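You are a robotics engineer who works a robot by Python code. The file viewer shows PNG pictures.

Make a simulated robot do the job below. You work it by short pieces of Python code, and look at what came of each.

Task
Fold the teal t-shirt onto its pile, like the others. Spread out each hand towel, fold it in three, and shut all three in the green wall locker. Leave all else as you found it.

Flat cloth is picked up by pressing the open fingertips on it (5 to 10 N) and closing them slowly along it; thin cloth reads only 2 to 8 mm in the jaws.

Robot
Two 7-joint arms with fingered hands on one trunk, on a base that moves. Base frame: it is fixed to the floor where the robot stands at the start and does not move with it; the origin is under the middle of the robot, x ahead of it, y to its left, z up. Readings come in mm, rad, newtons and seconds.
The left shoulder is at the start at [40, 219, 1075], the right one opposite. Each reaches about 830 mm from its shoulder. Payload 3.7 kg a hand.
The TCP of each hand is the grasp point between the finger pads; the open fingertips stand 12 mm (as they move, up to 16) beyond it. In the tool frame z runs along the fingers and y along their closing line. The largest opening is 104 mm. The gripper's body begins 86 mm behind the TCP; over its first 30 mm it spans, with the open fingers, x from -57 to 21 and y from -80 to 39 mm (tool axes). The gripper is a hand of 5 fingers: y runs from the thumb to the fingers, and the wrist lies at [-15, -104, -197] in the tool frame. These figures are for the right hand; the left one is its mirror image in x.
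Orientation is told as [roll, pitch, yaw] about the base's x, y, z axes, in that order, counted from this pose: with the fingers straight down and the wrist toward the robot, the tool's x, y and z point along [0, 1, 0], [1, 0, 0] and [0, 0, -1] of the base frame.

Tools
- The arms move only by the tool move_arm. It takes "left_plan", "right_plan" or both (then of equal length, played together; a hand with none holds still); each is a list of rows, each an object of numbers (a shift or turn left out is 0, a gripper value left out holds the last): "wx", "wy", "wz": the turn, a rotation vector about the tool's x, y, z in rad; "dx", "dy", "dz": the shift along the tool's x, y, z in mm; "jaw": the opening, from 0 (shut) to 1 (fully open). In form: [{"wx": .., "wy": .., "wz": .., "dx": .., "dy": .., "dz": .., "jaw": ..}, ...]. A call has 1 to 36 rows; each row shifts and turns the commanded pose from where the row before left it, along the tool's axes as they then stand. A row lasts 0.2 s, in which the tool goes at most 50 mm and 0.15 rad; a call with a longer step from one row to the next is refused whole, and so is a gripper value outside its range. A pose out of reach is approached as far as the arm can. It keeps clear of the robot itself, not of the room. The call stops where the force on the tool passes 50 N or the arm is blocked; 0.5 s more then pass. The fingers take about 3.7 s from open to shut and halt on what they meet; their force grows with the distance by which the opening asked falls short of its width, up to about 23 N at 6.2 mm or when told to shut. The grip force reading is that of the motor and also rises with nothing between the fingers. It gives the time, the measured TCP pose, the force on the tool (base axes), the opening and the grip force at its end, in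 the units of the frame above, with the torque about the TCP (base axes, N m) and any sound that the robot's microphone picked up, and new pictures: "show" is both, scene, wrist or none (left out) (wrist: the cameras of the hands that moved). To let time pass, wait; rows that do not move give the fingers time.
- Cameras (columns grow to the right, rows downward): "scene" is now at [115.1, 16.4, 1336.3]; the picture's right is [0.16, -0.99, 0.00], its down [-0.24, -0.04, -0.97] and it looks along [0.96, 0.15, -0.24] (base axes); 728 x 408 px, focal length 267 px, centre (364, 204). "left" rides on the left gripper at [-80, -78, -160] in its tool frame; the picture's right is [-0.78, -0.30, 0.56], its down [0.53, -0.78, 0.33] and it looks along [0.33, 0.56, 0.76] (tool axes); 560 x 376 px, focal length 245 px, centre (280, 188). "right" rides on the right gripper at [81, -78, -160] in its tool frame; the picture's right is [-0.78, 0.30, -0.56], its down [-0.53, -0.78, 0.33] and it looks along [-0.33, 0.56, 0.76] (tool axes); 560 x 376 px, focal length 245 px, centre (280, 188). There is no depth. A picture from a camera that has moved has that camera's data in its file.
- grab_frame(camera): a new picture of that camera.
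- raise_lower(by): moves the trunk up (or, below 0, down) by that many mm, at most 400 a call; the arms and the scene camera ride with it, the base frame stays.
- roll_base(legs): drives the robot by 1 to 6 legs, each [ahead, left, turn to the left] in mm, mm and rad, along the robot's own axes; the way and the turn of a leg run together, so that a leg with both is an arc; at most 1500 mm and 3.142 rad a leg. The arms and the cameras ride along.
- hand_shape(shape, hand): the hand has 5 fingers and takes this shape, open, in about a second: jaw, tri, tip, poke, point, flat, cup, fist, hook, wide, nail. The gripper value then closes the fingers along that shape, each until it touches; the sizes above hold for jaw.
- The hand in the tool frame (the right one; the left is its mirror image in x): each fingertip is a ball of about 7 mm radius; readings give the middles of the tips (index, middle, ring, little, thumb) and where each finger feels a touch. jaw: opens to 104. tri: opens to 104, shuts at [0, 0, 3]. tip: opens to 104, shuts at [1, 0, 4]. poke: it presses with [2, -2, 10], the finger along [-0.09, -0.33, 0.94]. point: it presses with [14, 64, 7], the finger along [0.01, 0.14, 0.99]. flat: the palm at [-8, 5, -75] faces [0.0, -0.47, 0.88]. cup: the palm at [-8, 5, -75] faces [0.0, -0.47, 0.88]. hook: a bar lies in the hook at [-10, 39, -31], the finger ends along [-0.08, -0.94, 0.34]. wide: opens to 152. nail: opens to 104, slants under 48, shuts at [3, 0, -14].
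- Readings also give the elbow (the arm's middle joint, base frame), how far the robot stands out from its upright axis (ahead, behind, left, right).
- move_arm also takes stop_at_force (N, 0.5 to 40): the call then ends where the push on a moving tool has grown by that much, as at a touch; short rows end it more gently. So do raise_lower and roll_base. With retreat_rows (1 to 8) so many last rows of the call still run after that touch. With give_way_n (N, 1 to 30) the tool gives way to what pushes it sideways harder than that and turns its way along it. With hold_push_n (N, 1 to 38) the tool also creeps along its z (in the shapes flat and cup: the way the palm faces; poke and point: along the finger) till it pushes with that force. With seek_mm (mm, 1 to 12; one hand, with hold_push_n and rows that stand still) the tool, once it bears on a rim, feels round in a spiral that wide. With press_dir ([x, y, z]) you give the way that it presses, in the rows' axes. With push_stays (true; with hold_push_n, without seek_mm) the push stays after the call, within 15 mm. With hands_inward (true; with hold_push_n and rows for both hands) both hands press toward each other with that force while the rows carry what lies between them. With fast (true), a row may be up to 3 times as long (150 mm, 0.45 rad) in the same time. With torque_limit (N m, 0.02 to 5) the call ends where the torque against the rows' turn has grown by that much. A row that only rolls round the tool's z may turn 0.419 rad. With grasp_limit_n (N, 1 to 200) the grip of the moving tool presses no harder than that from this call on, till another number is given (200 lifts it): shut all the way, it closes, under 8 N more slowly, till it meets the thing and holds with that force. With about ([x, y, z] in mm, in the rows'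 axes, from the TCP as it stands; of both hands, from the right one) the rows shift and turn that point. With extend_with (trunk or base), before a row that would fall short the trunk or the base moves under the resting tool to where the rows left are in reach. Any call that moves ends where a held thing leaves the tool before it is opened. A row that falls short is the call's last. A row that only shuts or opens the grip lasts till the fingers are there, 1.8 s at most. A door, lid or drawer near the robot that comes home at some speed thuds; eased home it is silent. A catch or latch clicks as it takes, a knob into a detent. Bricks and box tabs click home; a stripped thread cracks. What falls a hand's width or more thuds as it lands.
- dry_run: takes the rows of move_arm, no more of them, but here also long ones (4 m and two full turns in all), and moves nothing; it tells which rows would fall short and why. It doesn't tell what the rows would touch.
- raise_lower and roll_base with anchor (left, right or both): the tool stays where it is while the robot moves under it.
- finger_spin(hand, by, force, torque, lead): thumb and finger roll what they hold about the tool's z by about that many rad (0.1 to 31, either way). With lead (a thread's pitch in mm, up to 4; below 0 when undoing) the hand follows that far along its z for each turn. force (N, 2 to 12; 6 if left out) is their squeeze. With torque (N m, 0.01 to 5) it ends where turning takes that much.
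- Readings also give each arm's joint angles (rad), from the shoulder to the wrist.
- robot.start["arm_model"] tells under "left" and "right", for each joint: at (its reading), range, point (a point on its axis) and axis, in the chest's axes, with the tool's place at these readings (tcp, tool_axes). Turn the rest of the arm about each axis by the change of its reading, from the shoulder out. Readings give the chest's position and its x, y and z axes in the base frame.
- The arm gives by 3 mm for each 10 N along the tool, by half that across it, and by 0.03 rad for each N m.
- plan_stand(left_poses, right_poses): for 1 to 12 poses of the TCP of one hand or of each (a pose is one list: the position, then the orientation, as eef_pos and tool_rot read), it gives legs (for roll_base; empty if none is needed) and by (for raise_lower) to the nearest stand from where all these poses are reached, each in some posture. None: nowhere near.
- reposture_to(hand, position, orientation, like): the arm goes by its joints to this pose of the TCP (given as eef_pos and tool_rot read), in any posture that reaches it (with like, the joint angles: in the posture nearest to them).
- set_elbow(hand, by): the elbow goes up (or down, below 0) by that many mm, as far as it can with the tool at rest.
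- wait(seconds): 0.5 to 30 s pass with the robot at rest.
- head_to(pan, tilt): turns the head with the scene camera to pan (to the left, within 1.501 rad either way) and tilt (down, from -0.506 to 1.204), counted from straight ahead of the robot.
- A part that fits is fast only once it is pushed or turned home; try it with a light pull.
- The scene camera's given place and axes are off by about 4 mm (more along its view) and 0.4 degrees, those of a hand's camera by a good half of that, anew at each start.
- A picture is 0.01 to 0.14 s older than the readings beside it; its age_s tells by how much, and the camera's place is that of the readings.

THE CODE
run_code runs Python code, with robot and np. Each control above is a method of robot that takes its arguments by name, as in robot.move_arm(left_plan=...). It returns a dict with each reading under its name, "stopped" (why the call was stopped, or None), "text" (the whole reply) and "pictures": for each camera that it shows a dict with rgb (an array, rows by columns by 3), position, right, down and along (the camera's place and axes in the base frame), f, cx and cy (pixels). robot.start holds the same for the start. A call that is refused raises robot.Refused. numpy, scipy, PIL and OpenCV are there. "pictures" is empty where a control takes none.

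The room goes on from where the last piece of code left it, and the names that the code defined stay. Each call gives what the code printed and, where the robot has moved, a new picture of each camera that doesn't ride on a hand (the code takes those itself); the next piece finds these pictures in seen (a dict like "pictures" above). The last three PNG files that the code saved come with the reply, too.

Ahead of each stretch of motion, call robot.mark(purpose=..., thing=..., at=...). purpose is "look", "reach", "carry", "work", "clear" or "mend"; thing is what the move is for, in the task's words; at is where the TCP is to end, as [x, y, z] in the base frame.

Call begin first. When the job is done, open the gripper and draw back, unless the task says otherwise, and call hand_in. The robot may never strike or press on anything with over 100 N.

Request:
begin()

```text
The code runs in /workdir/runs/start0.
time_s: 0.0
left_eef_pos: [440.4, 260.3, 1313.1]
left_tool_rot: [-0.003, -0.002, 0.004]
left_ft_force: [0.0, 0.0, 0.0]
left_wrist_torque: [0.0, 0.0, 0.0]
left_finger_gap: 103.5
left_grip_force: 0.0
left_shape: jaw
left_fingertips: [[-6.4, 57.6, 2.8], [11.6, 58.7, 3.7], [27.0, 59.7, -0.3], [43.0, 57.3, -18.8], [0.3, -59.3, 1.8]]
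left_joint angles: [2.37, 0.646, -1.232, 1.182, 1.52, -2.012, 0.55]
left_elbow: [220.1, 395.0, 1268.9]
right_eef_pos: [439.3, -101.9, 1395.8]
right_tool_rot: [0.0, 0.002, 0.007]
right_ft_force: [0.0, 0.0, 0.0]
right_wrist_torque: [0.0, 0.0, 0.0]
right_finger_gap: 103.5
right_grip_force: 0.2
right_shape: jaw
right_fingertips: [[6.4, 58.4, 3.2], [-11.3, 59.2, 3.9], [-27.1, 59.3, 0.1], [-43.1, 56.6, -18.2], [0.0, -58.6, 2.2]]
right_joint angles: [2.573, 0.028, -1.295, 0.419, 1.466, -2.009, 0.414]
right_elbow: [206.9, -208.9, 1344.9]
trunk travel left (down, up): [-312.0, 159.0]
robot x, y, heading: [0.2, -0.6, 0.002]
stands out: [520.0, 390.0, 470.0, 280.0]
chest position: [1.4, 1.1, 1074.3]
chest axes: [[1.0, 0.0, -0.0013], [0.0, 1.0, -0.001], [0.0013, 0.001, 1.0]]
head pan, tilt: [0.161, 0.243]
at 0 s; pictures: scene
```

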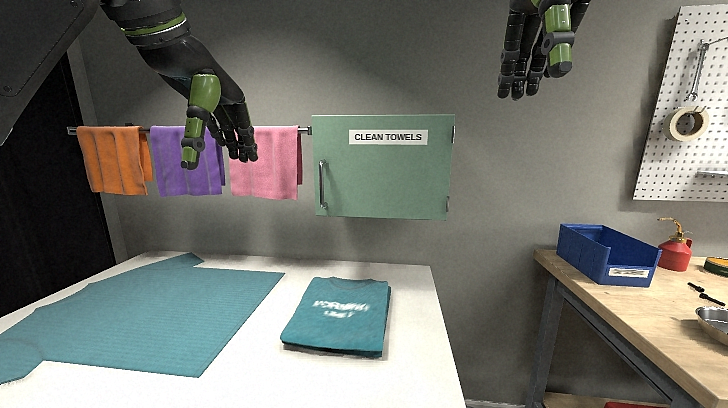

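```python
import json, os
from PIL import Image
print(os.getcwd())
for k,v in robot.start.items():
    if k=='pictures':
        for c,p in v.items():
            print(c,{a:(b if a!='rgb' else b.shape) for a,b in p.items()})
    elif k!='text':
        print(k,v)
p=robot.start['pictures']['scene']
Image.fromarray(p['rgb']).resize((1456,816),Image.LANCZOS).save('s0.png')
print([m for m in dir(robot) if not m.startswith('_')])
```

```text
/workdir/runs/start0
stopped None
time_s 0.0
left_eef_pos [440.4, 260.3, 1313.1]
left_tool_rot [-0.003, -0.002, 0.004]
left_ft_force [0.0, 0.0, 0.0]
left_wrist_torque [0.0, 0.0, 0.0]
left_finger_gap 103.5
left_grip_force 0.0
left_shape jaw
left_fingertips [[-6.4, 57.6, 2.8], [11.6, 58.7, 3.7], [27.0, 59.7, -0.3], [43.0, 57.3, -18.8], [0.3, -59.3, 1.8]]
left_joint angles [2.37, 0.646, -1.232, 1.182, 1.52, -2.012, 0.55]
left_elbow [220.1, 395.0, 1268.9]
right_eef_pos [439.3, -101.9, 1395.8]
right_tool_rot [0.0, 0.002, 0.007]
right_ft_force [0.0, 0.0, 0.0]
right_wrist_torque [0.0, 0.0, 0.0]
right_finger_gap 103.5
right_grip_force 0.2
right_shape jaw
right_fingertips [[6.4, 58.4, 3.2], [-11.3, 59.2, 3.9], [-27.1, 59.3, 0.1], [-43.1, 56.6, -18.2], [0.0, -58.6, 2.2]]
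right_joint angles [2.573, 0.028, -1.295, 0.419, 1.466, -2.009, 0.414]
right_elbow [206.9, -208.9, 1344.9]
trunk travel left (down, up) [-312.0, 159.0]
robot x, y, heading [0.2, -0.6, 0.002]
stands out [520.0, 390.0, 470.0, 280.0]
chest position [1.4, 1.1, 1074.3]
chest axes [[1.0, 0.0, -0.0013], [0.0, 1.0, -0.001], [0.0013, 0.001, 1.0]]
head pan, tilt [0.161, 0.243]
scene {'position': array([ 115.1,   16.4, 1336.3]), 'right': array([ 1.598e-01, -9.871e-01,  8.000e-04]), 'down': array([-0.2392, -0.0395, -0.9702]), 'along': array([ 0.9577,  0.1549, -0.2424]), 'f': 266.9, 'cx': 364.0, 'cy': 204.0, 'age_s': 0.119, 'rgb': (408, 728, 3)}
right {'position': array([ 360.7,  -21.7, 1556.5]), 'right': array([ 0.3034, -0.7742,  0.5554]), 'down': array([-0.7746, -0.5399, -0.3295]), 'along': array([ 0.5549, -0.3303, -0.7634]), 'f': 244.7, 'cx': 280.0, 'cy': 188.0, 'age_s': 0.112, 'rgb': (376, 560, 3)}
left {'position': array([ 362.9,  181.5, 1472.2]), 'right': array([-0.2929, -0.7792, -0.5541]), 'down': array([-0.7784,  0.531 , -0.3351]), 'along': array([ 0.5552,  0.3332, -0.7621]), 'f': 244.7, 'cx': 280.0, 'cy': 188.0, 'age_s': 0.12, 'rgb': (376, 560, 3)}
arm_model {'left': {'at': [2.36963, 0.64525, -1.2322, 1.18211, 1.51966, -2.01219, 0.55048], 'range': [[-1.15192, 2.96706], [-0.40143, 2.56563], [-2.56563, 2.56563], [0.03491, 2.51327], [-2.86234, 2.86234], [-2.00713, 2.00713], [-3.00197, 3.00197]], 'point': [[38.6, 149.5, 0.8], [38.6, 218.1, 0.9], [91.6, 275.2, 55.5], [218.3, 393.6, 195.6], [260.8, 366.3, 277.1], [331.7, 272.7, 437.8], [365.0, 272.8, 394.1]], 'axis': [[0.0, -1.0, -0.001], [-0.7175, -0.0007, 0.6966], [-0.5565, -0.6009, -0.5738], [0.8159, -0.2648, -0.514], [-0.3561, 0.4702, -0.8075], [-0.4133, -0.8543, -0.3153], [-0.6056, -0.0007, 0.7957]], 'slides': [False, False,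 False, False, False, False, False], 'tcp': [437.1, 257.7, 241.1], 'tool_axes': [[-0.0035, 1.0, -0.0019], [1.0, 0.0035, 0.0048], [0.0048, -0.0018, -1.0]]}, 'right': {'at': [2.57227, 0.02758, -1.29591, 0.41905, 1.46625, -2.0094, 0.41434], 'range': [[-1.15192, 2.96706], [-0.40143, 2.56563], [-2.56563, 2.56563], [0.03491, 2.51327], [-2.86234, 2.86234], [-2.00713, 2.00713], [-3.00197, 3.00197]], 'point': [[38.6, -151.7, 0.5], [38.6, -220.2, 0.4], [89.8, -222.9, 80.6], [204.9, -210.0, 271.1], [251.1, -193.6, 353.4], [331.5, -120.8, 520.4], [364.6, -120.5, 476.5]], 'axis': [[0.0, -1.0, -0.001], [0.843, 0.0005, -0.538], [0.5378, -0.0285, 0.8426], [-0.8153, -0.2719, 0.5112], [0.4039, 0.3654, 0.8386], [0.3275, -0.9138, 0.2404], [0.6018, 0.0056, -0.7986]], 'slides': [False, False, False, False, False, False, False], 'tcp': [435.8, -104.7, 323.2], 'tool_axes': [[-0.0066, 1.0, 0.002], [1.0, 0.0066, 0.0], [0.0, 0.002, -1.0]]}}
['Refused', 'start']
at 0 s; pictures: s0.png
```

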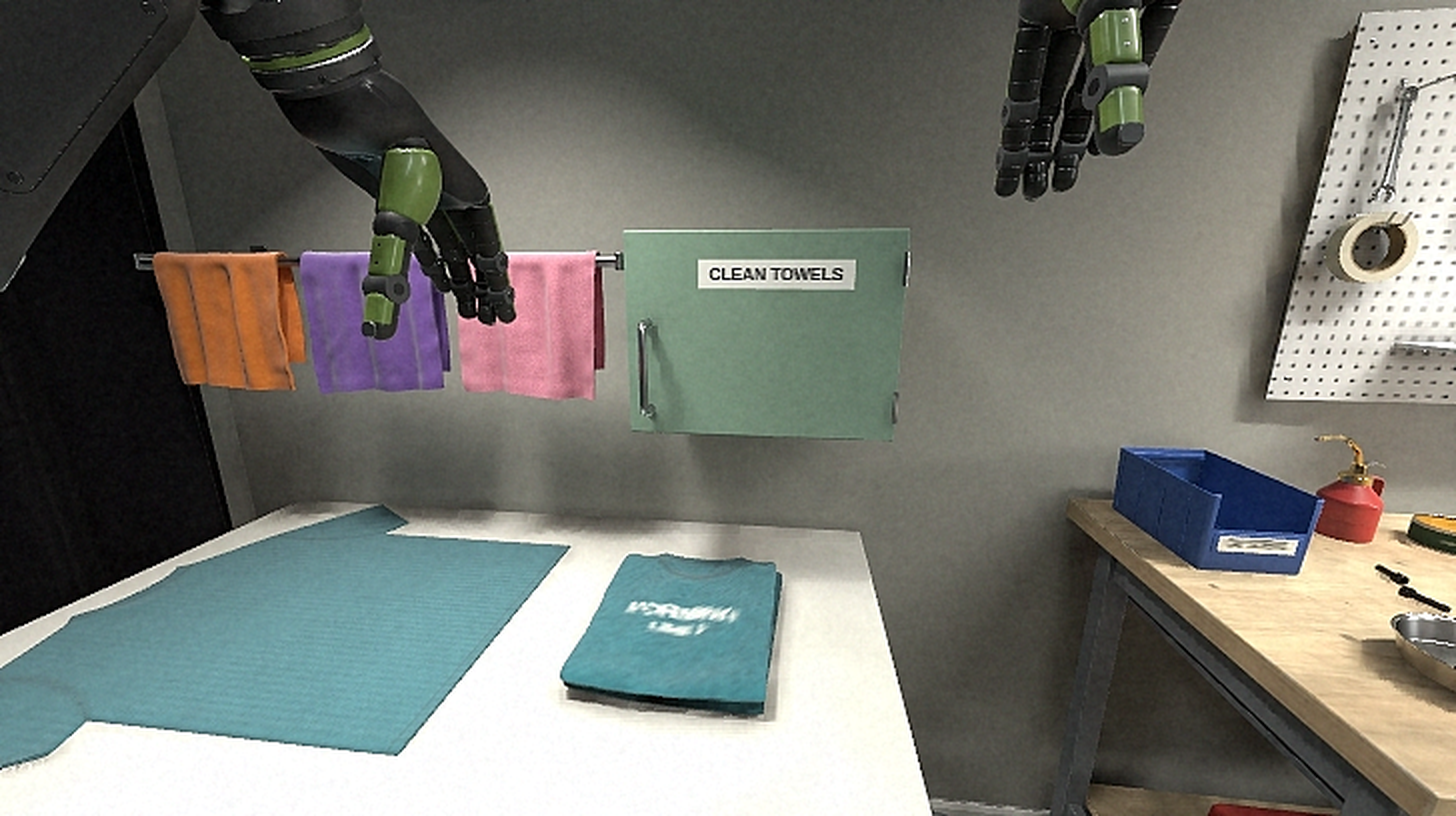

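```python
for c in ['left','right']:
    p=robot.start['pictures'][c]
    Image.fromarray(p['rgb']).resize((1120,752),Image.LANCZOS).save(f'{c}0.png')
```

```text
at 0 s; pictures: left0.png, right0.png
```

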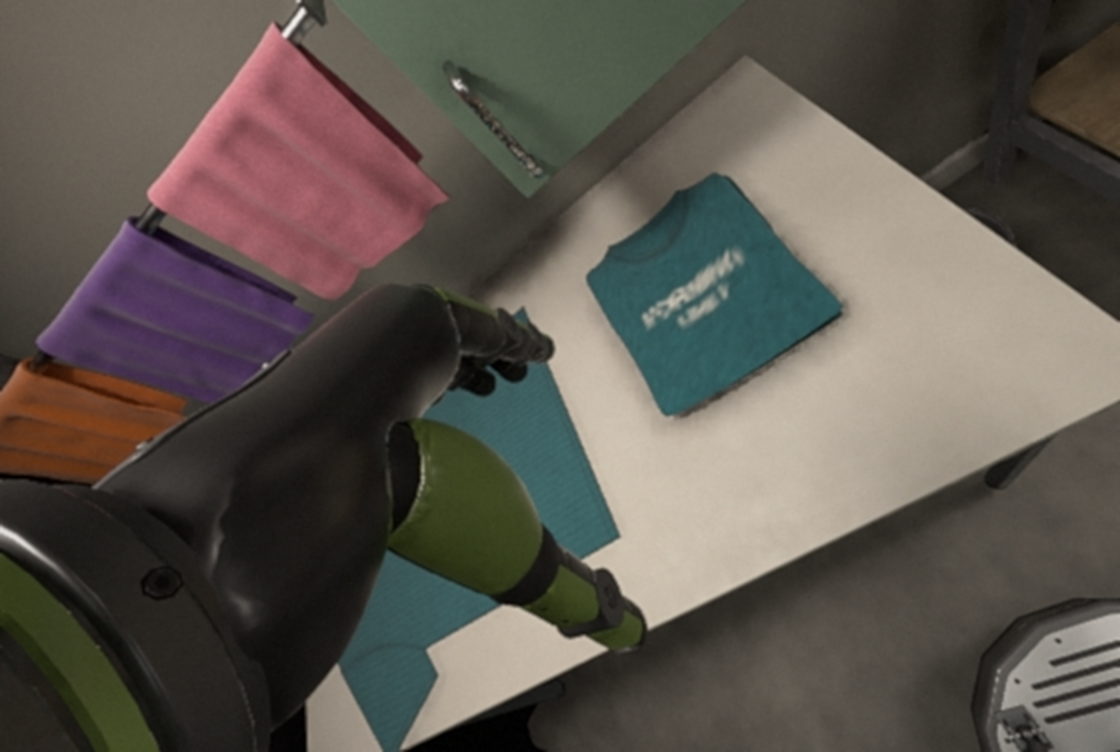

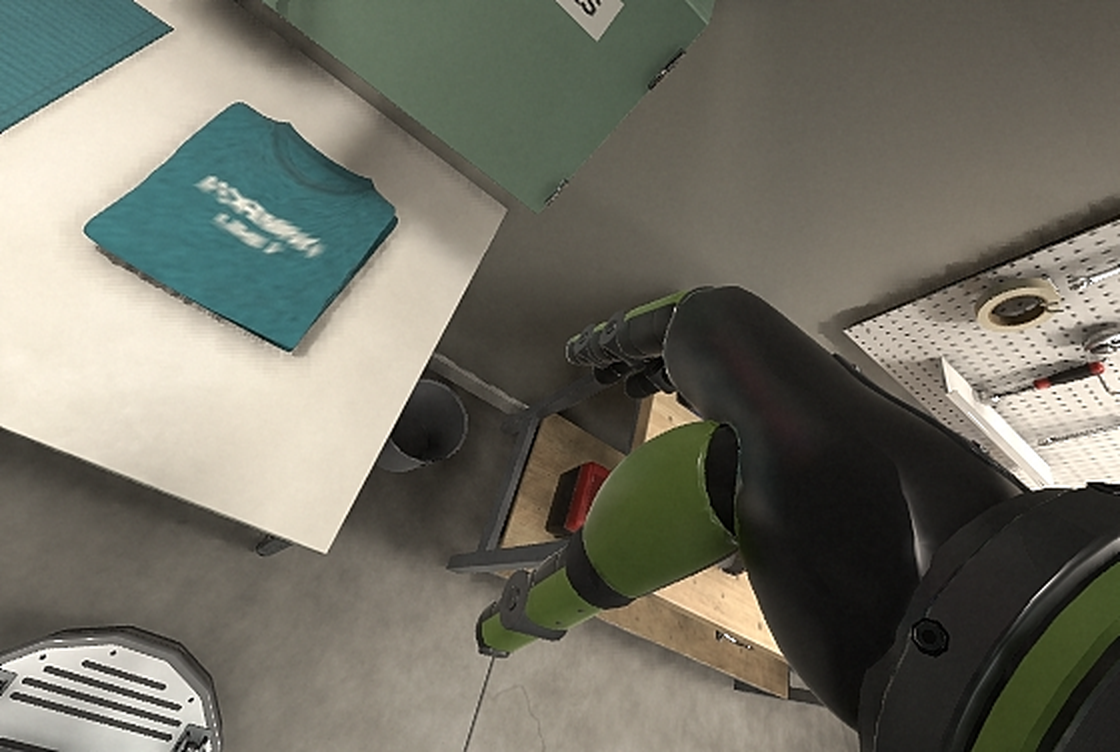

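```python
def ray(p,u,v):
    d=np.array(p['along'])+np.array(p['right'])*(u-p['cx'])/p['f']+np.array(p['down'])*(v-p['cy'])/p['f']
    return np.array(p['position'],float),d/np.linalg.norm(d)
def tri(obs):
    A=np.zeros((3,3));b=np.zeros(3);R=[]
    for p,u,v in obs:
        o,d=ray(p,u,v);M=np.eye(3)-np.outer(d,d);A+=M;b+=M@o;R.append((o,M))
    x=np.linalg.solve(A,b)
    return x.round(1),[round(float(np.linalg.norm(M@(x-o))),1) for o,M in R]
def onz(p,u,v,z):
    o,d=ray(p,u,v);return o+d*(z-o[2])/d[2]
def onx(p,u,v,x):
    o,d=ray(p,u,v);return o+d*(x-o[0])/d[0]
def proj(p,X):
    r=np.array(X,float)-np.array(p['position']);z=r@np.array(p['along'])
    return np.array([p['cx']+p['f']*(r@np.array(p['right']))/z,p['cy']+p['f']*(r@np.array(p['down']))/z])
S0,L0,R0=[robot.start['pictures'][c] for c in ['scene','left','right']]
def T(s=None,l=None,r=None):
    obs=[]
    for p,q in ((S0,s),(L0,l),(R0,r)):
        if q: obs.append((p,q[0]/2,q[1]/2))
    return tri(obs)
print('table BR',T((860,532),(746,56),(507,210)))
print('hem far',T((570,546),(524,309),(174,29)))
print('hem near',T((400,755),(620,538)))
print('armpit near',T((88,721),(427,650)))
print('pile FL',T((561,680),(669,415),(84,231)))
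print('pile FR',T((766,703),(842,312),(293,349)))
print('pile BL',T((628,555),(588,274),(240,102)))
print('pile BR',T((776,563),(722,174),(397,216)))
print('door BL',T((632,431),(528,197)))
print('door BR',T((892,441),None,(538,213)))
print('handle top',T((642,324),(450,68)))
print('handle bot',T((644,412),(537,172)))
print('pink top right',T((596,252),(276,24)))
print('pink bot right',T((594,399),(447,200)))
print('purple top left',T((303,254),(38,345)))
print('label BR',T((855,290),None,(598,41)))
```

```text
table BR (array([1203.7,  -93.4,  798.3]), [4.4, 7.0, 6.1])
hem far (array([1040.7,  496.3,  798.8]), [3.3, 2.7, 2.9])
hem near (array([554. , 478.9, 790.2]), [2.7, 2.7])
armpit near (array([532.1, 894.4, 794.8]), [0.9, 0.9])
pile FL (array([659.5, 325.5, 828.6]), [3.3, 5.2, 5.6])
pile FR (array([667. ,  62.4, 821.4]), [4.6, 3.6, 3.4])
pile BL (array([969.3, 341. , 835.8]), [4.0, 8.1, 4.9])
pile BR (array([966.8,  68.2, 841.7]), [0.2, 3.8, 3.9])
door BL (array([ 905. ,  301.1, 1091.7]), [0.3, 0.3])
door BR (array([ 901.9, -101.6, 1096.8]), [1.6, 1.6])
handle top (array([ 890.4,  268.2, 1266.8]), [4.6, 4.6])
handle bot (array([ 867.7,  266.2, 1134.7]), [0.9, 0.9])
pink top right (array([ 996.4,  381.5, 1373.3]), [1.1, 1.1])
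pink bot right (array([ 979.1,  398. , 1123.1]), [3.3, 3.3])
purple top left (array([ 964.7,  919.5, 1372.7]), [3.0, 3.0])
label BR (array([ 899.1,  -34.3, 1315.9]), [2.5, 2.5])
at 0 s; pictures: none, as the robot has not moved
```

```python
import cv2
robot.mark(purpose="look",thing="teal t-shirt",at=[440,260,1313])
r=robot.head_to(pan=0.65,tilt=0.62)
S1=r['pictures']['scene']
def ortho(p,z,x0,x1,y0,y1,s=1.0,grid=100,name=None):
    # top view: up = +x, left = +y ; s px per mm
    H=int((x1-x0)*s);W=int((y1-y0)*s)
    xs=x1-(np.arange(H)+.5)/s;ys=y1-(np.arange(W)+.5)/s
    X,Y=np.meshgrid(xs,ys,indexing='ij')
    P=np.stack([X,Y,np.full_like(X,z)],-1)-np.array(p['position'])
    d=P@np.array(p['along'])
    u=p['cx']+p['f']*(P@np.array(p['right']))/d-0.5;v=p['cy']+p['f']*(P@np.array(p['down']))/d-0.5
    u[d<=0]=-10
    im=cv2.remap(np.ascontiguousarray(p['rgb']),u.astype(np.float32),v.astype(np.float32),cv2.INTER_CUBIC)
    if grid:
        ov=im.copy()
        for x in range(int(np.ceil(x0/grid))*grid,int(x1)+1,grid):
            rr=int((x1-x)*s);cv2.line(ov,(0,rr),(W,rr),(255,255,0),1)
        for y in range(int(np.ceil(y0/grid))*grid,int(y1)+1,grid):
            cc=int((y1-y)*s);cv2.line(ov,(cc,0),(cc,H),(255,255,0),1)
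        im=cv2.addWeighted(ov,0.4,im,0.6,0)
        for x in range(int(np.ceil(x0/grid))*grid,int(x1)+1,grid):
            cv2.putText(im,str(x),(2,int((x1-x)*s)-2),0,0.42,(255,0,0),1,cv2.LINE_AA)
        for y in range(int(np.ceil(y0/grid))*grid,int(y1)+1,grid):
            cv2.putText(im,str(y),(int((y1-y)*s)+2,12),0,0.42,(255,0,0),1,cv2.LINE_AA)
    if name: Image.fromarray(im).save(name)
    return im
def big(p,name,k=2,box=None):
    im=Image.fromarray(p['rgb'])
    if box: im=im.crop(box)
    im.resize((int(im.width*k),int(im.height*k)),Image.LANCZOS).save(name)
big(S1,'s1.png')
ortho(S1,795,250,1300,-200,1400,0.9,name='o1.png')
print(r['text'])
```

```text
time_s: 1.3
left_eef_pos: [439.9, 260.3, 1312.8]
left_tool_rot: [-0.005, -0.002, 0.004]
left_ft_force: [0.1, 0.0, 0.1]
left_wrist_torque: [0.01, 0.01, 0.0]
left_finger_gap: 103.5
left_grip_force: 0.1
left_shape: jaw
left_fingertips: [[-6.4, 57.6, 2.8], [11.6, 58.7, 3.7], [27.0, 59.7, -0.3], [43.0, 57.3, -18.8], [0.3, -59.3, 1.8]]
left_joint angles: [2.368, 0.646, -1.232, 1.183, 1.522, -2.012, 0.552]
left_elbow: [220.1, 395.0, 1268.9]
right_eef_pos: [438.9, -101.8, 1395.9]
right_tool_rot: [-0.002, 0.003, 0.007]
right_ft_force: [-0.1, -0.1, -0.1]
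right_wrist_torque: [0.02, -0.04, 0.01]
right_finger_gap: 103.5
right_grip_force: 0.1
right_shape: jaw
right_fingertips: [[6.4, 58.4, 3.2], [-11.3, 59.2, 3.9], [-27.1, 59.3, 0.1], [-43.1, 56.6, -18.2], [0.0, -58.6, 2.2]]
right_joint angles: [2.573, 0.024, -1.297, 0.415, 1.466, -2.011, 0.412]
right_elbow: [206.1, -208.1, 1344.9]
trunk travel left (down, up): [-312.0, 159.0]
robot x, y, heading: [0.2, -0.6, 0.002]
stands out: [520.0, 390.0, 470.0, 280.0]
chest position: [1.3, 1.1, 1074.3]
chest axes: [[1.0, 0.0, -0.0013], [0.0, 1.0, -0.001], [0.0013, 0.001, 1.0]]
head pan, tilt: [0.649, 0.618]
at 1 s; pictures: scene, s1.png, o1.png
```

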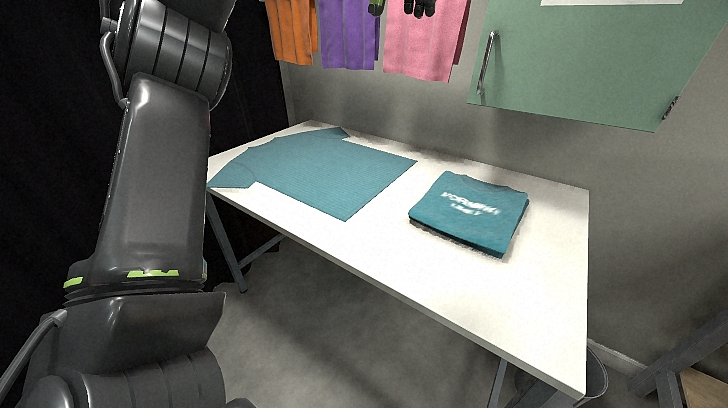

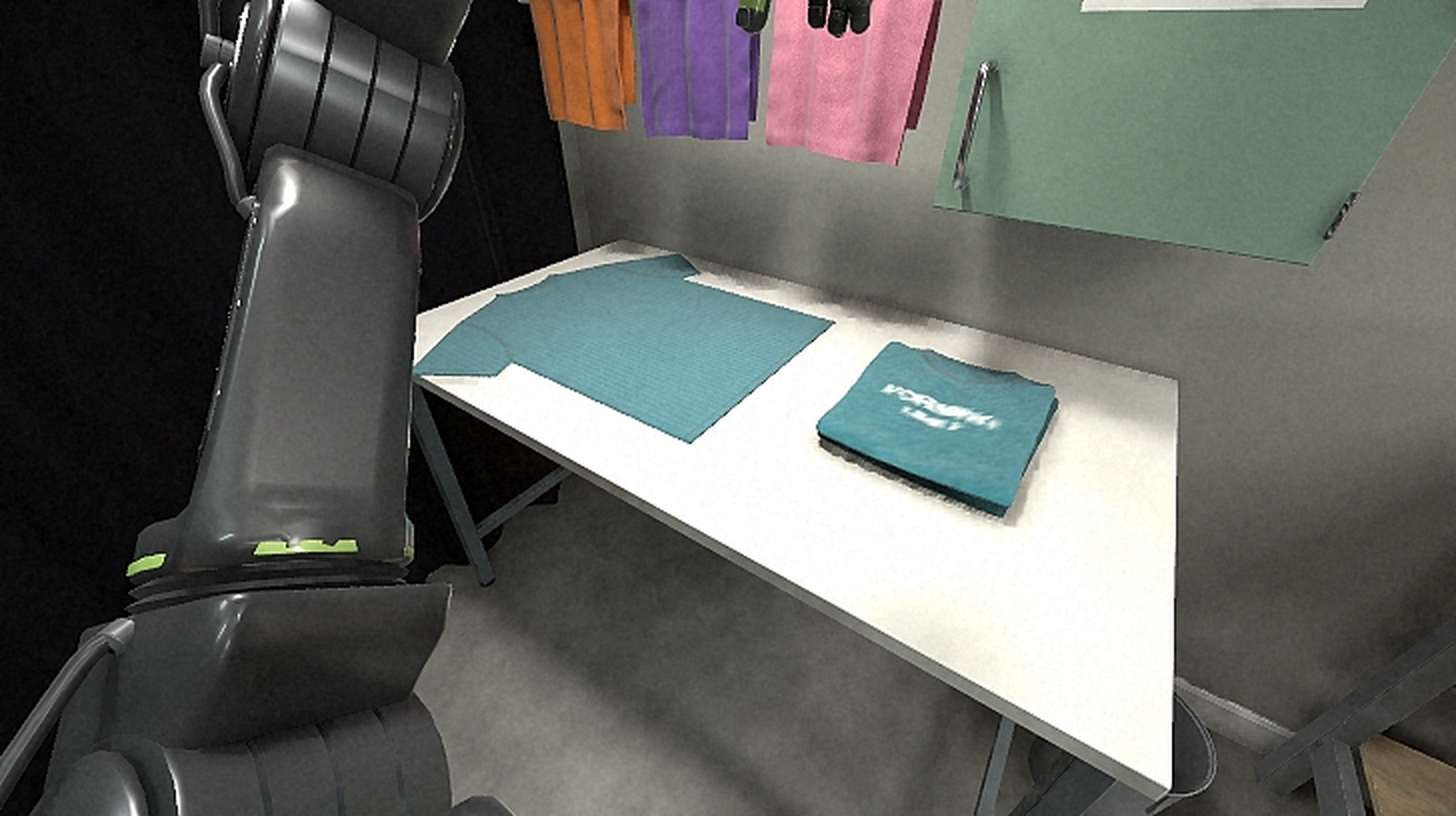

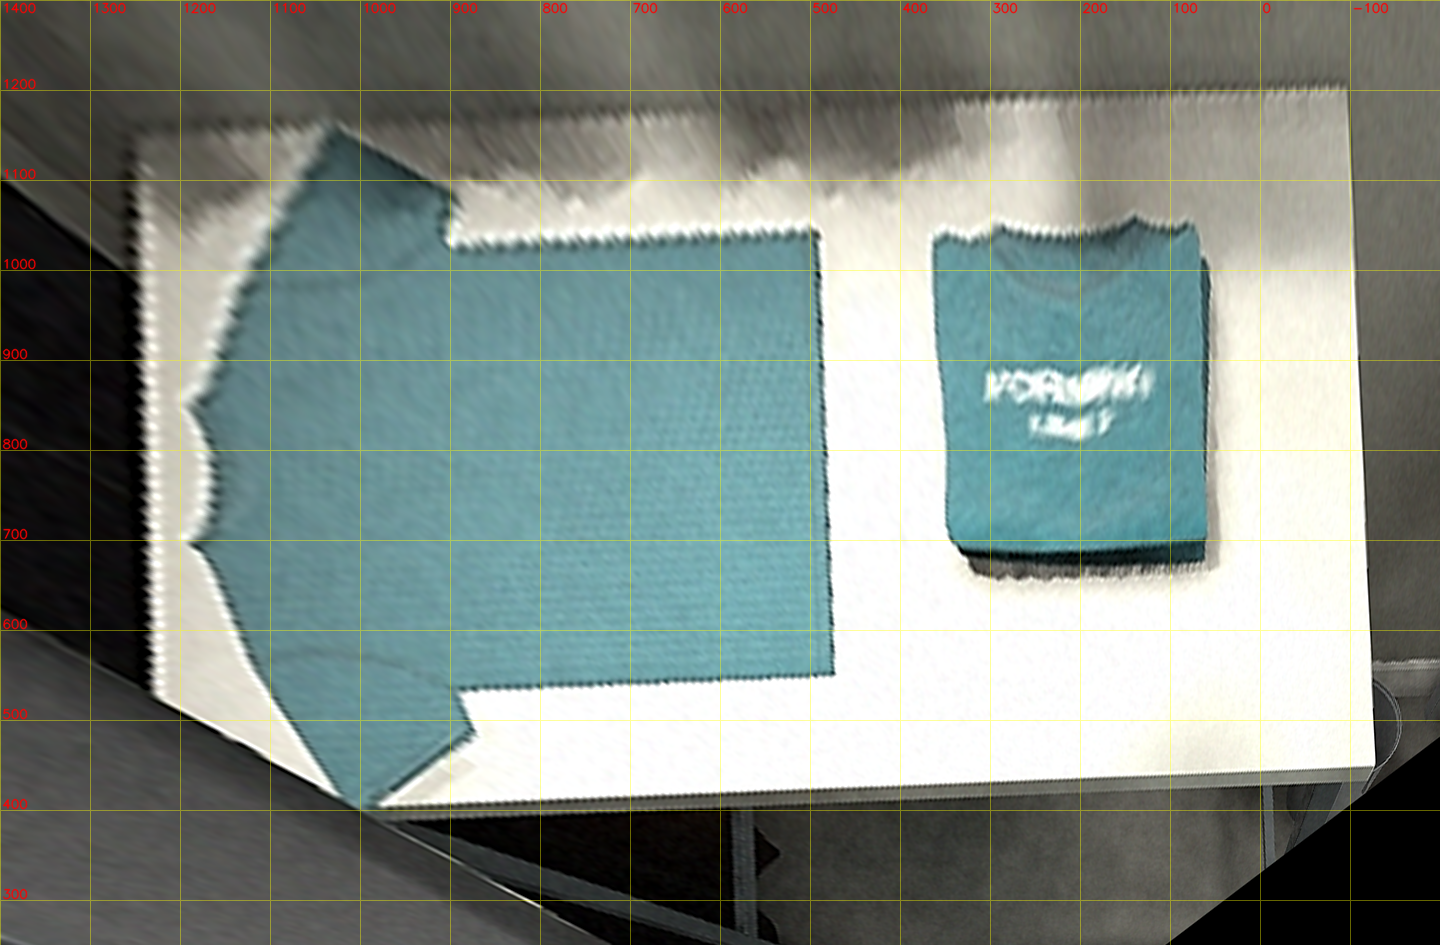

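```python
from scipy.spatial.transform import Rotation as Rot, Slerp
from scipy.optimize import least_squares
AM=robot.start['arm_model']
RB=np.array([[0,1,0],[1,0,0],[0,0,-1]],float).T
def rpy2R(rpy): return Rot.from_euler('xyz',rpy).as_matrix()@RB
def R2rpy(R): return Rot.from_matrix(R@RB.T).as_euler('xyz')
def fk(h,q):
    m=AM[h];R=np.eye(3);t=np.zeros(3);pts=[]
    for i in range(7):
        a=np.array(m['axis'][i]);a=a/np.linalg.norm(a);p=np.array(m['point'][i])
        pts.append(R@p+t)
        Ri=Rot.from_rotvec(a*(q[i]-m['at'][i])).as_matrix()
        t=R@(p-Ri@p)+t;R=R@Ri
    return R@np.array(m['tcp'])+t,R@np.array(m['tool_axes']).T,np.array(pts)
for h in ['left','right']:
    p,R,pts=fk(h,np.zeros(7));print(h,p.round(),R.round(2),pts.round())
for z in (200,300,400):
    print(z,[onz(R0,u/2,v/2,z).round() for u,v in [(110,627),(180,645),(220,720),(30,640)]],[onz(L0,u/2,v/2,z).round() for u,v in [(975,700),(990,645),(1030,610),(1100,598)]])
for z in (790,1000):
    print(z,[onz(R0,u/2,v/2,z).round() for u,v in [(0,750),(110,750)]],[onz(L0,u/2,v/2,z).round() for u,v in [(1119,750)]])
Ldown=[0,0,0]
print(robot.plan_stand(left_poses=[[1080,1020,800,0,0,0]],right_poses=[[1020,520,800,0,0,0]]))
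```

```text
left [   4.  204. -830.] [[-0.   0.8 -0.6]
 [ 1.   0.   0. ]
 [ 0.  -0.6 -0.8]] [[  39.  150.    1.]
 [  39.  218.    1.]
 [  39.  218.  -94.]
 [  59.  218. -316.]
 [  39.  218. -410.]
 [  39.  219. -609.]
 [  39.  219. -664.]]
right [   4. -204. -830.] [[-0.   0.8 -0.6]
 [ 1.   0.   0. ]
 [ 0.  -0.6 -0.8]] [[  39. -152.    0.]
 [  39. -220.    0.]
 [  39. -220.  -95.]
 [  59. -220. -317.]
 [  39. -220. -410.]
 [  39. -220. -610.]
 [  39. -220. -665.]]
200 [array([247.,  77., 200.]), array([256., -47., 200.]), array([ 164., -191.,  200.]), array([192., 169., 200.])] [array([180., 202., 200.]), array([247., 129., 200.]), array([277.,  40., 200.]), array([262., -57., 200.])]
300 [array([255.,  69., 300.]), array([263., -45., 300.]), array([ 178., -178.,  300.]), array([205., 155., 300.])] [array([195., 201., 300.]), array([257., 133., 300.]), array([284.,  52., 300.]), array([270., -38., 300.])]
400 [array([263.,  62., 400.]), array([271., -43., 400.]), array([ 193., -166.,  400.]), array([217., 141., 400.])] [array([209., 199., 400.]), array([266., 137., 400.]), array([290.,  63., 400.]), array([278., -19., 400.])]
790 [array([182.,  45., 790.]), array([202., -37., 790.])] [array([208., 119., 790.])]
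1000 [array([ 231.,   27., 1000.]), array([ 245.,  -33., 1000.])] [array([ 256.,  138., 1000.])]
{'stopped': None, 'text': 'legs: [[450.0, 750.0, 0.0]]\nby: 100.0', 'legs': [[450.0, 750.0, 0.0]], 'by': 100.0, 'pictures': {}}
at 1 s; pictures: scene
```

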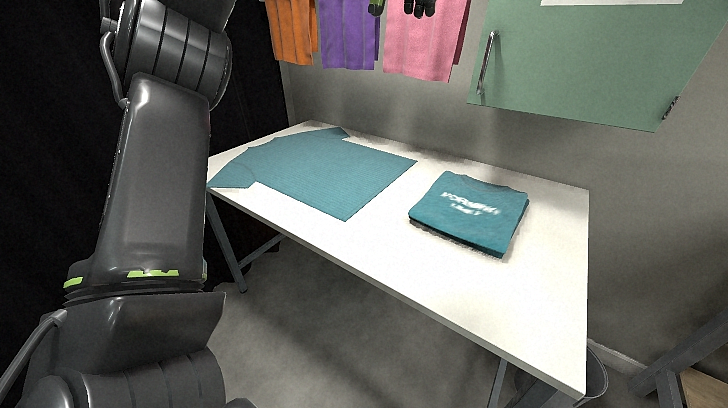

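```python
from scipy.interpolate import PchipInterpolator, CubicSpline
TH=0.037
RT=Rot.from_euler('z',TH).as_matrix()
def B(p): return RT@np.array(p,float)      # table frame -> base frame
def U(p): return RT.T@np.array(p,float)    # base -> table frame
ST=dict(r)
def upd(x):
    global ST
    for k,v in x.items():
        if k not in('pictures','text'): ST[k]=v
    return x
def cur(h): return U(ST[h+'_eef_pos']),RT.T@rpy2R(ST[h+'_tool_rot'])
def ori(yaw=0,tu=0,tv=0):
    # yaw in deg; tu: fingers lean toward +u (deg); tv: fingers lean toward +v (deg)
    return Rot.from_euler('x',tv,degrees=True).as_matrix()@Rot.from_euler('y',-tu,degrees=True).as_matrix()@Rot.from_euler('z',yaw,degrees=True).as_matrix()@RB
def torows(p,R,poses):
    rows=[]
    for q,Q,j in poses:
        d=R.T@(np.array(q,float)-p);w=Rot.from_matrix(R.T@Q).as_rotvec()
        row=dict(dx=float(d[0]),dy=float(d[1]),dz=float(d[2]),wx=float(w[0]),wy=float(w[1]),wz=float(w[2]))
        if j is not None: row['jaw']=float(np.clip(j,0,1))
        rows.append(row);p=np.array(q,float);R=Q
    return rows
def basepose():
    x,y,a=ST['robot x, y, heading'];p=U([x,y,0]);return p[0],p[1],a-TH
def dry_at(stand,dz=0,**hands):
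    # dry-run as if the robot stood at stand=(u,v,heading) with the trunk dz higher
    u,v,a=basepose();A=Rot.from_euler('z',a-stand[2]).as_matrix()
    out={}
    for h,keys in hands.items():
        ks=[(A@(np.array(k[0],float)-[stand[0],stand[1],dz])+[u,v,0],A@k[1],None) for k in keys]
        out[h+'_plan']=torows(*cur(h),ks)
    return robot.dry_run(**out)['text']
print([U(onz(S1,u/2,v/2,0)).round() for u,v in [(440,570),(420,582),(490,560),(555,500)]])
for yw in (90,60,0):
  for bu in (40,100):
    Lk=[([478,968,900],ori(-yw)),([478,968,807],ori(-yw)),([280,968,850],ori(-yw)),([477,968,990],ori(-yw)),([676,968,820],ori(-yw))]
    Rk=[([582,500,900],ori(yw)),([582,500,807],ori(yw)),([384,500,840],ori(yw)),([477,500,900],ori(yw)),([572,500,820],ori(yw))]
    print(yw,bu,dry_at((bu,760,0),60,left=Lk,right=Rk))
```

```text
[array([ 428., 1322.,    0.]), array([ 371., 1330.,    0.]), array([ 534., 1233.,    0.]), array([ 813., 1271.,    0.])]
90 40 left hand would fall short: row 5 (row 5: the arm is stretched; short by 19.0 mm and 0.0 rad; no clear posture reaches the last pose from here; it does with the base 100.0 mm ahead and 0.0 to the left; it does with the tool turned by [0.367, -0.367, 0.0] rad about the base axes; with extend_with the robot looks for a place from which the rows are in reach)
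left fingertips at the last pose, as now bent (base frame): [[630.0, 150.0, 759.0], [647.0, 150.0, 758.0], [664.0, 149.0, 762.0], [679.0, 152.0, 781.0], [636.0, 267.0, 760.0]]
right fingertips at the last pose, as now bent (base frame): [[527.0, -201.0, 758.0], [544.0, -200.0, 757.0], [561.0, -200.0, 761.0], [576.0, -202.0, 780.0], [533.0, -318.0, 758.0]]
90 100 left hand would fall short: row 3, 4 (row 3: joint 4 at its end (1 is at the shoulder); short by 32.0 mm and 0.0 rad; another posture of the arm reaches the last pose; with extend_with the robot looks for a place from which the rows are in reach)
left fingertips at the last pose, as now bent (base frame): [[570.0, 150.0, 759.0], [587.0, 149.0, 758.0], [604.0, 149.0, 762.0], [619.0, 152.0, 781.0], [576.0, 267.0, 760.0]]
right fingertips at the last pose, as now bent (base frame): [[467.0, -201.0, 758.0], [484.0, -200.0, 757.0], [501.0, -200.0, 761.0], [516.0, -202.0, 780.0], [473.0, -318.0, 758.0]]
60 40 left hand would fall short: row 3, 4 (row 3: joint 4 at its end (1 is at the shoulder); short by 30.0 mm and 0.0 rad; another posture of the arm reaches the last pose; with extend_with the robot looks for a place from which the rows are in reach)
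left fingertips at the last pose, as now bent (base frame): [[659.0, 155.0, 759.0], [675.0, 163.0, 758.0], [690.0, 171.0, 762.0], [701.0, 181.0, 781.0], [606.0, 259.0, 760.0]]
right fingertips at the last pose, as now bent (base frame): [[556.0, -206.0, 758.0], [572.0, -213.0, 757.0], [586.0, -222.0, 761.0], [598.0, -231.0, 780.0], [503.0, -310.0, 758.0]]
60 100 left hand would fall short: row 3, 4 (row 3: joint 4 at its end (1 is at the shoulder); short by 86.0 mm and 0.0 rad; another posture of the arm reaches the last pose; with extend_with the robot looks for a place from which the rows are in reach)
left fingertips at the last pose, as now bent (base frame): [[599.0, 155.0, 759.0], [615.0, 163.0, 758.0], [630.0, 171.0, 762.0], [641.0, 181.0, 781.0], [546.0, 259.0, 760.0]]
right fingertips at the last pose, as now bent (base frame): [[496.0, -206.0, 758.0], [512.0, -214.0, 757.0], [526.0, -222.0, 761.0], [538.0, -231.0, 780.0], [443.0, -310.0, 758.0]]
0 40 left hand would fall short: row 3, 4 (row 3: joint 4 at its end (1 is at the shoulder); short by 108.0 mm and 0.0 rad; another posture of the arm reaches the last pose; with extend_with the robot looks for a place from which the rows are in reach)
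left fingertips at the last pose, as now bent (base frame): [[694.0, 203.0, 759.0], [695.0, 220.0, 758.0], [696.0, 237.0, 762.0], [693.0, 252.0, 781.0], [577.0, 208.0, 760.0]]
right fingertips at the last pose, as now bent (base frame): [[591.0, -253.0, 758.0], [592.0, -270.0, 757.0], [592.0, -287.0, 761.0], [590.0, -302.0, 779.0], [474.0, -259.0, 758.0]]
0 100 left hand would fall short: row 3, 4 (row 3: joint 4 at its end (1 is at the shoulder); short by 163.0 mm and 0.0 rad; another posture of the arm reaches the last pose; with extend_with the robot looks for a place from which the rows are in reach)
right hand would fall short: row 3, 4 (row 3: joint 4 at its end (1 is at the shoulder); short by 55.0 mm and 0.0 rad; another posture of the arm reaches the last pose; with extend_with the robot looks for a place from which the rows are in reach)
left fingertips at the last pose, as now bent (base frame): [[634.0, 203.0, 759.0], [635.0, 220.0, 758.0], [636.0, 237.0, 762.0], [633.0, 252.0, 781.0], [517.0, 208.0, 760.0]]
right fingertips at the last pose, as now bent (base frame): [[531.0, -253.0, 757.0], [532.0, -270.0, 756.0], [532.0, -287.0, 760.0], [530.0, -302.0, 779.0], [414.0, -259.0, 758.0]]
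at 1 s; pictures: scene
```

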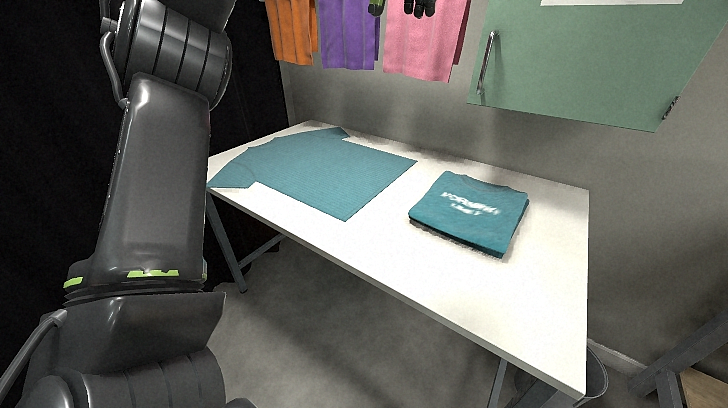

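```python
def gam(p,g):
    q=dict(p);q['rgb']=(255*(p['rgb']/255.)**g).astype(np.uint8);return q
big(gam(S1,0.4),'a.png',2)
ortho(gam(S1,0.45),0,-200,1500,300,1800,0.6,name='b.png')
big(gam(L0,0.4),'c.png',2)
```

```text
at 1 s; pictures: a.png, b.png, c.png
```

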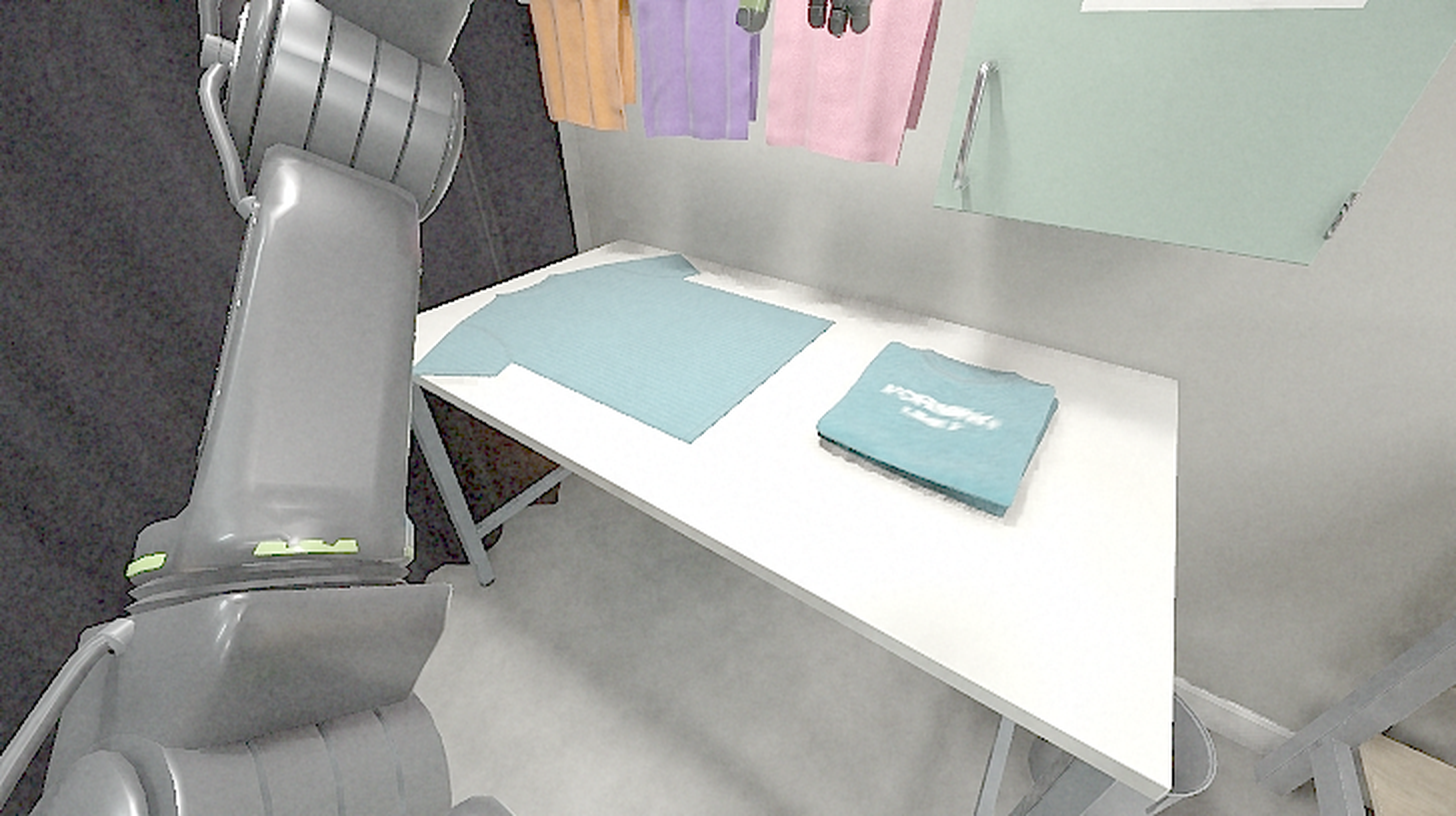

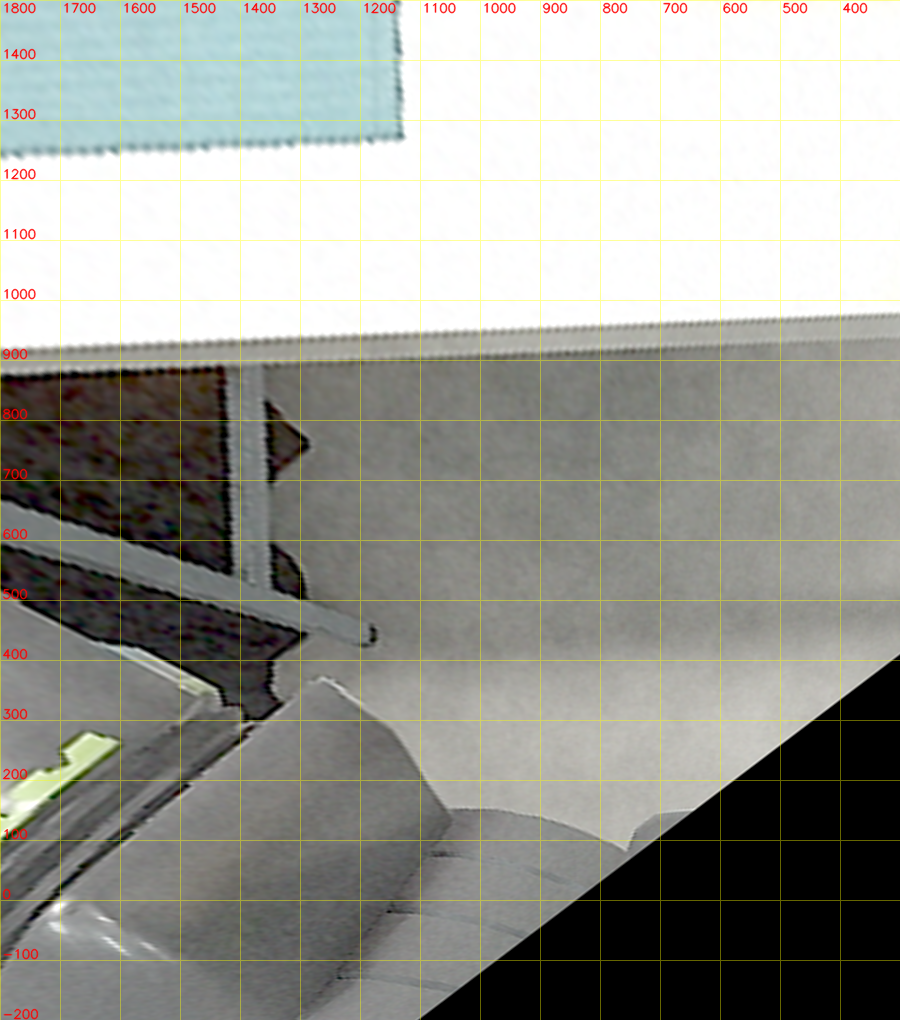

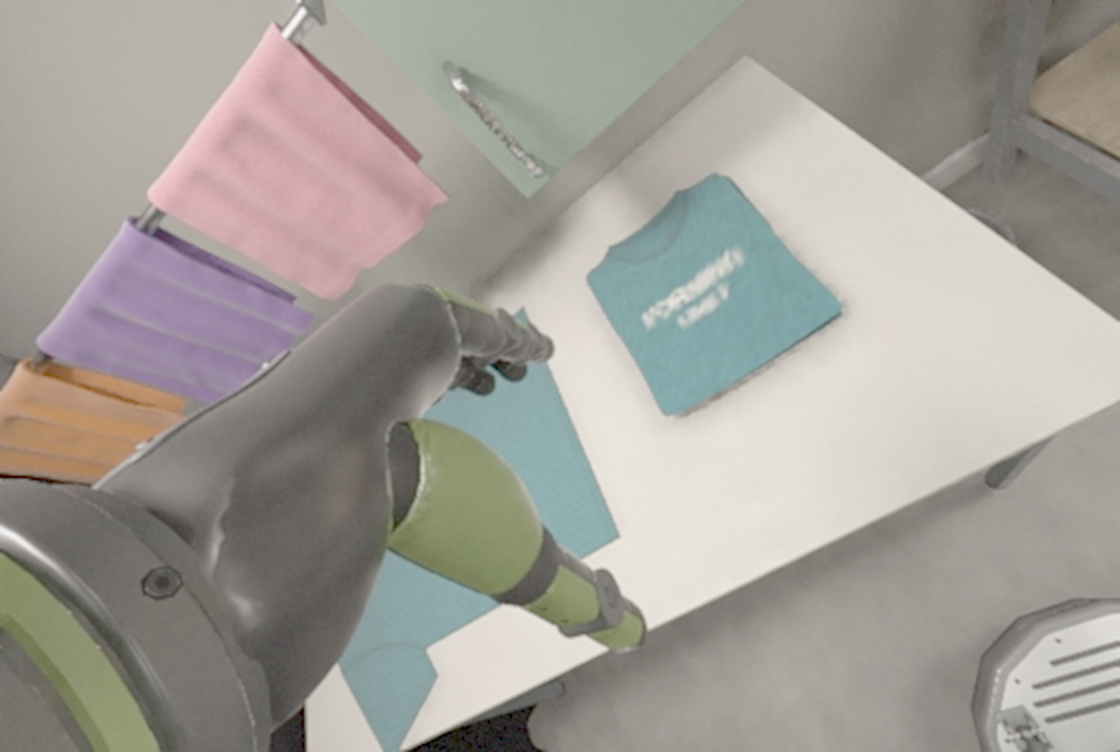

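```python
def short(t): return ' | '.join(l[:230] for l in t.split('\n') if 'fingertips' not in l)
for bu,dz in ((70,0),(80,40),(90,60)):
    yw=90
    Lk=[([478,968,900],ori(-yw)),([478,968,807],ori(-yw)),([290,968,850],ori(-yw)),([480,968,990],ori(-yw)),([680,968,820],ori(-yw))]
    Rk=[([582,500,900],ori(yw)),([582,500,807],ori(yw)),([390,500,840],ori(yw)),([480,500,900],ori(yw)),([576,500,820],ori(yw))]
    print(bu,dz,short(dry_at((bu,690,0),dz,left=Lk,right=Rk)))
for bu in (230,270,300):
  for yw,tu in ((90,30),(60,20),(60,30)):
    Lk=[([700,968,900],ori(-yw,tu)),([950,968,850],ori(-yw,tu)),([950,968,807],ori(-yw,tu)),([750,968,990],ori(-yw,tu)),([552,968,820],ori(-yw,tu))]
    Rk=[([700,500,900],ori(yw,tu)),([850,500,850],ori(yw,tu)),([850,500,807],ori(yw,tu)),([750,500,900],ori(yw,tu)),([655,500,820],ori(yw,tu))]
    print(bu,yw,tu,short(dry_at((bu,750,0),0,left=Lk,right=Rk)))
```

```text
70 0 every row is in reach
80 40 every row is in reach
90 60 every row is in reach
230 90 30 every row is in reach
230 60 20 left hand would fall short: row 5 (row 5: joint 4 at its end (1 is at the shoulder); short by 23.0 mm and 0.0 rad; the last pose is in reach with the trunk moved by 50.0 mm; with extend_with the robot looks for a place from which 
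230 60 30 left hand would fall short: row 5 (row 5: joint 4 at its end (1 is at the shoulder); short by 63.0 mm and 0.0 rad; the last pose is in reach with the trunk moved by 50.0 mm; with extend_with the robot looks for a place from which 
270 90 30 left hand would fall short: row 5 (row 5: joint 4 at its end (1 is at the shoulder); short by 56.0 mm and 0.0 rad; the last pose is in reach with the trunk moved by 100.0 mm; with extend_with the robot looks for a place from which
270 60 20 left hand would fall short: row 5 (row 5: joint 4 at its end (1 is at the shoulder); short by 88.0 mm and 0.0 rad; the last pose is in reach with the trunk moved by 100.0 mm; with extend_with the robot looks for a place from which
270 60 30 left hand would fall short: row 5 (row 5: joint 4 at its end (1 is at the shoulder); short by 127.0 mm and 0.0 rad; the last pose is in reach with the trunk moved by 100.0 mm; with extend_with the robot looks for a place from whic
300 90 30 left hand would fall short: row 5 (row 5: joint 4 at its end (1 is at the shoulder); short by 102.0 mm and 0.0 rad; the last pose is in reach with the trunk moved by 100.0 mm; with extend_with the robot looks for a place from whic
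300 60 20 left hand would fall short: row 5 (row 5: joint 4 at its end (1 is at the shoulder); short by 131.0 mm and 0.0 rad; the last pose is in reach with the trunk moved by 100.0 mm; with extend_with the robot looks for a place from whic
300 60 30 left hand would fall short: row 5 (row 5: joint 4 at its end (1 is at the shoulder); short by 168.0 mm and 0.0 rad; the last pose is in reach with the trunk moved by 100.0 mm; with extend_with the robot looks for a place from whic
at 1 s; pictures: scene
```

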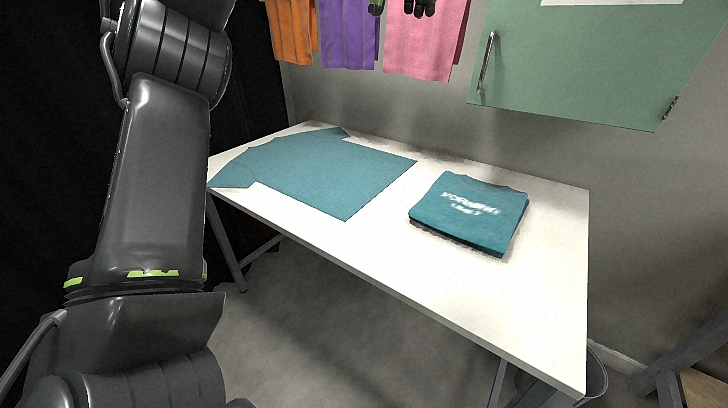

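```python
def leg_to(u,v,a=0.0):
    u0,v0,a0=basepose();da=a-a0
    d=Rot.from_euler('z',-(a0+da/2)).as_matrix()@np.array([u-u0,v-v0,0])
    if abs(da)>1e-3: d*= (da/2)/np.sin(da/2)
    return [float(d[0]),float(d[1]),float(da)]
def toT(p):
    q=dict(p)
    for k in('position','right','down','along'): q[k]=RT.T@np.array(p[k],float)
    return q
def rep(x=None):
    if x is not None:
        upd(x)
        if x.get('stopped'): print('STOPPED:',x['stopped'])
        extra=[l for l in x['text'].split('\n') if not any(l.startswith(s) for s in('time_s','left_eef','right_eef','left_tool','right_tool','left_ft','right_ft','left_wrist','right_wrist','left_finger_gap','right_finger_gap','left_grip','right_grip','left_shape','right_shape','left_fingertips','right_fingertips','left_joint','right_joint','left_elbow','right_elbow','trunk travel','robot x','stands out','chest','head pan'))]
        if extra: print('   ',' / '.join(extra))
    for h in('left','right'):
        p,R=cur(h)
        print(h[0].upper(),p.round(1),'rpy',np.degrees(R2rpy(R)).round(0),'gap',ST[h+'_finger_gap'],'grip',ST[h+'_grip_force'],'F',ST[h+'_ft_force'],'elbow',U(ST[h+'_elbow']).round())
    print('base',np.round(basepose(),3),'chest z',ST['chest position'][2],'t',ST['time_s'])
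    return x
def snap(c='scene'):
    x=robot.grab_frame(camera=c)
    return toT(x['pictures'][c])
robot.mark(purpose="reach",thing="teal t-shirt",at=[485,965,1313])
rep(robot.roll_base(legs=[leg_to(70,690)]))
x=rep(robot.head_to(pan=0.05,tilt=0.72))
S2=toT(x['pictures']['scene'])
big(S2,'a.png',2)
ortho(S2,795,350,1250,-150,1300,1.0,name='b.png')
```

```text
L [ 515.7  961.7 1312.8] rpy [-0. -0. -0.] gap 103.5 grip 0.1 F [-0.2, -0.1, -0.1] elbow [ 296. 1097. 1269.]
R [ 512.   599.9 1396. ] rpy [-0.  0. -0.] gap 103.5 grip 0.1 F [0.1, 0.3, -0.2] elbow [ 278.  494. 1345.]
base [ 7.42570e+01  7.03034e+02 -6.00000e-03] chest z 1074.3 t 6.0
L [ 515.6  961.1 1313.2] rpy [-0. -0. -0.] gap 103.5 grip 0.0 F [0.0, -0.3, 0.1] elbow [ 296. 1097. 1269.]
R [ 511.9  599.1 1395.9] rpy [-0.  0. -0.] gap 103.5 grip 0.0 F [0.1, 0.2, -0.2] elbow [ 278.  494. 1345.]
base [ 7.42570e+01  7.03034e+02 -6.00000e-03] chest z 1074.3 t 7.5
at 7 s; pictures: scene, a.png, b.png
```

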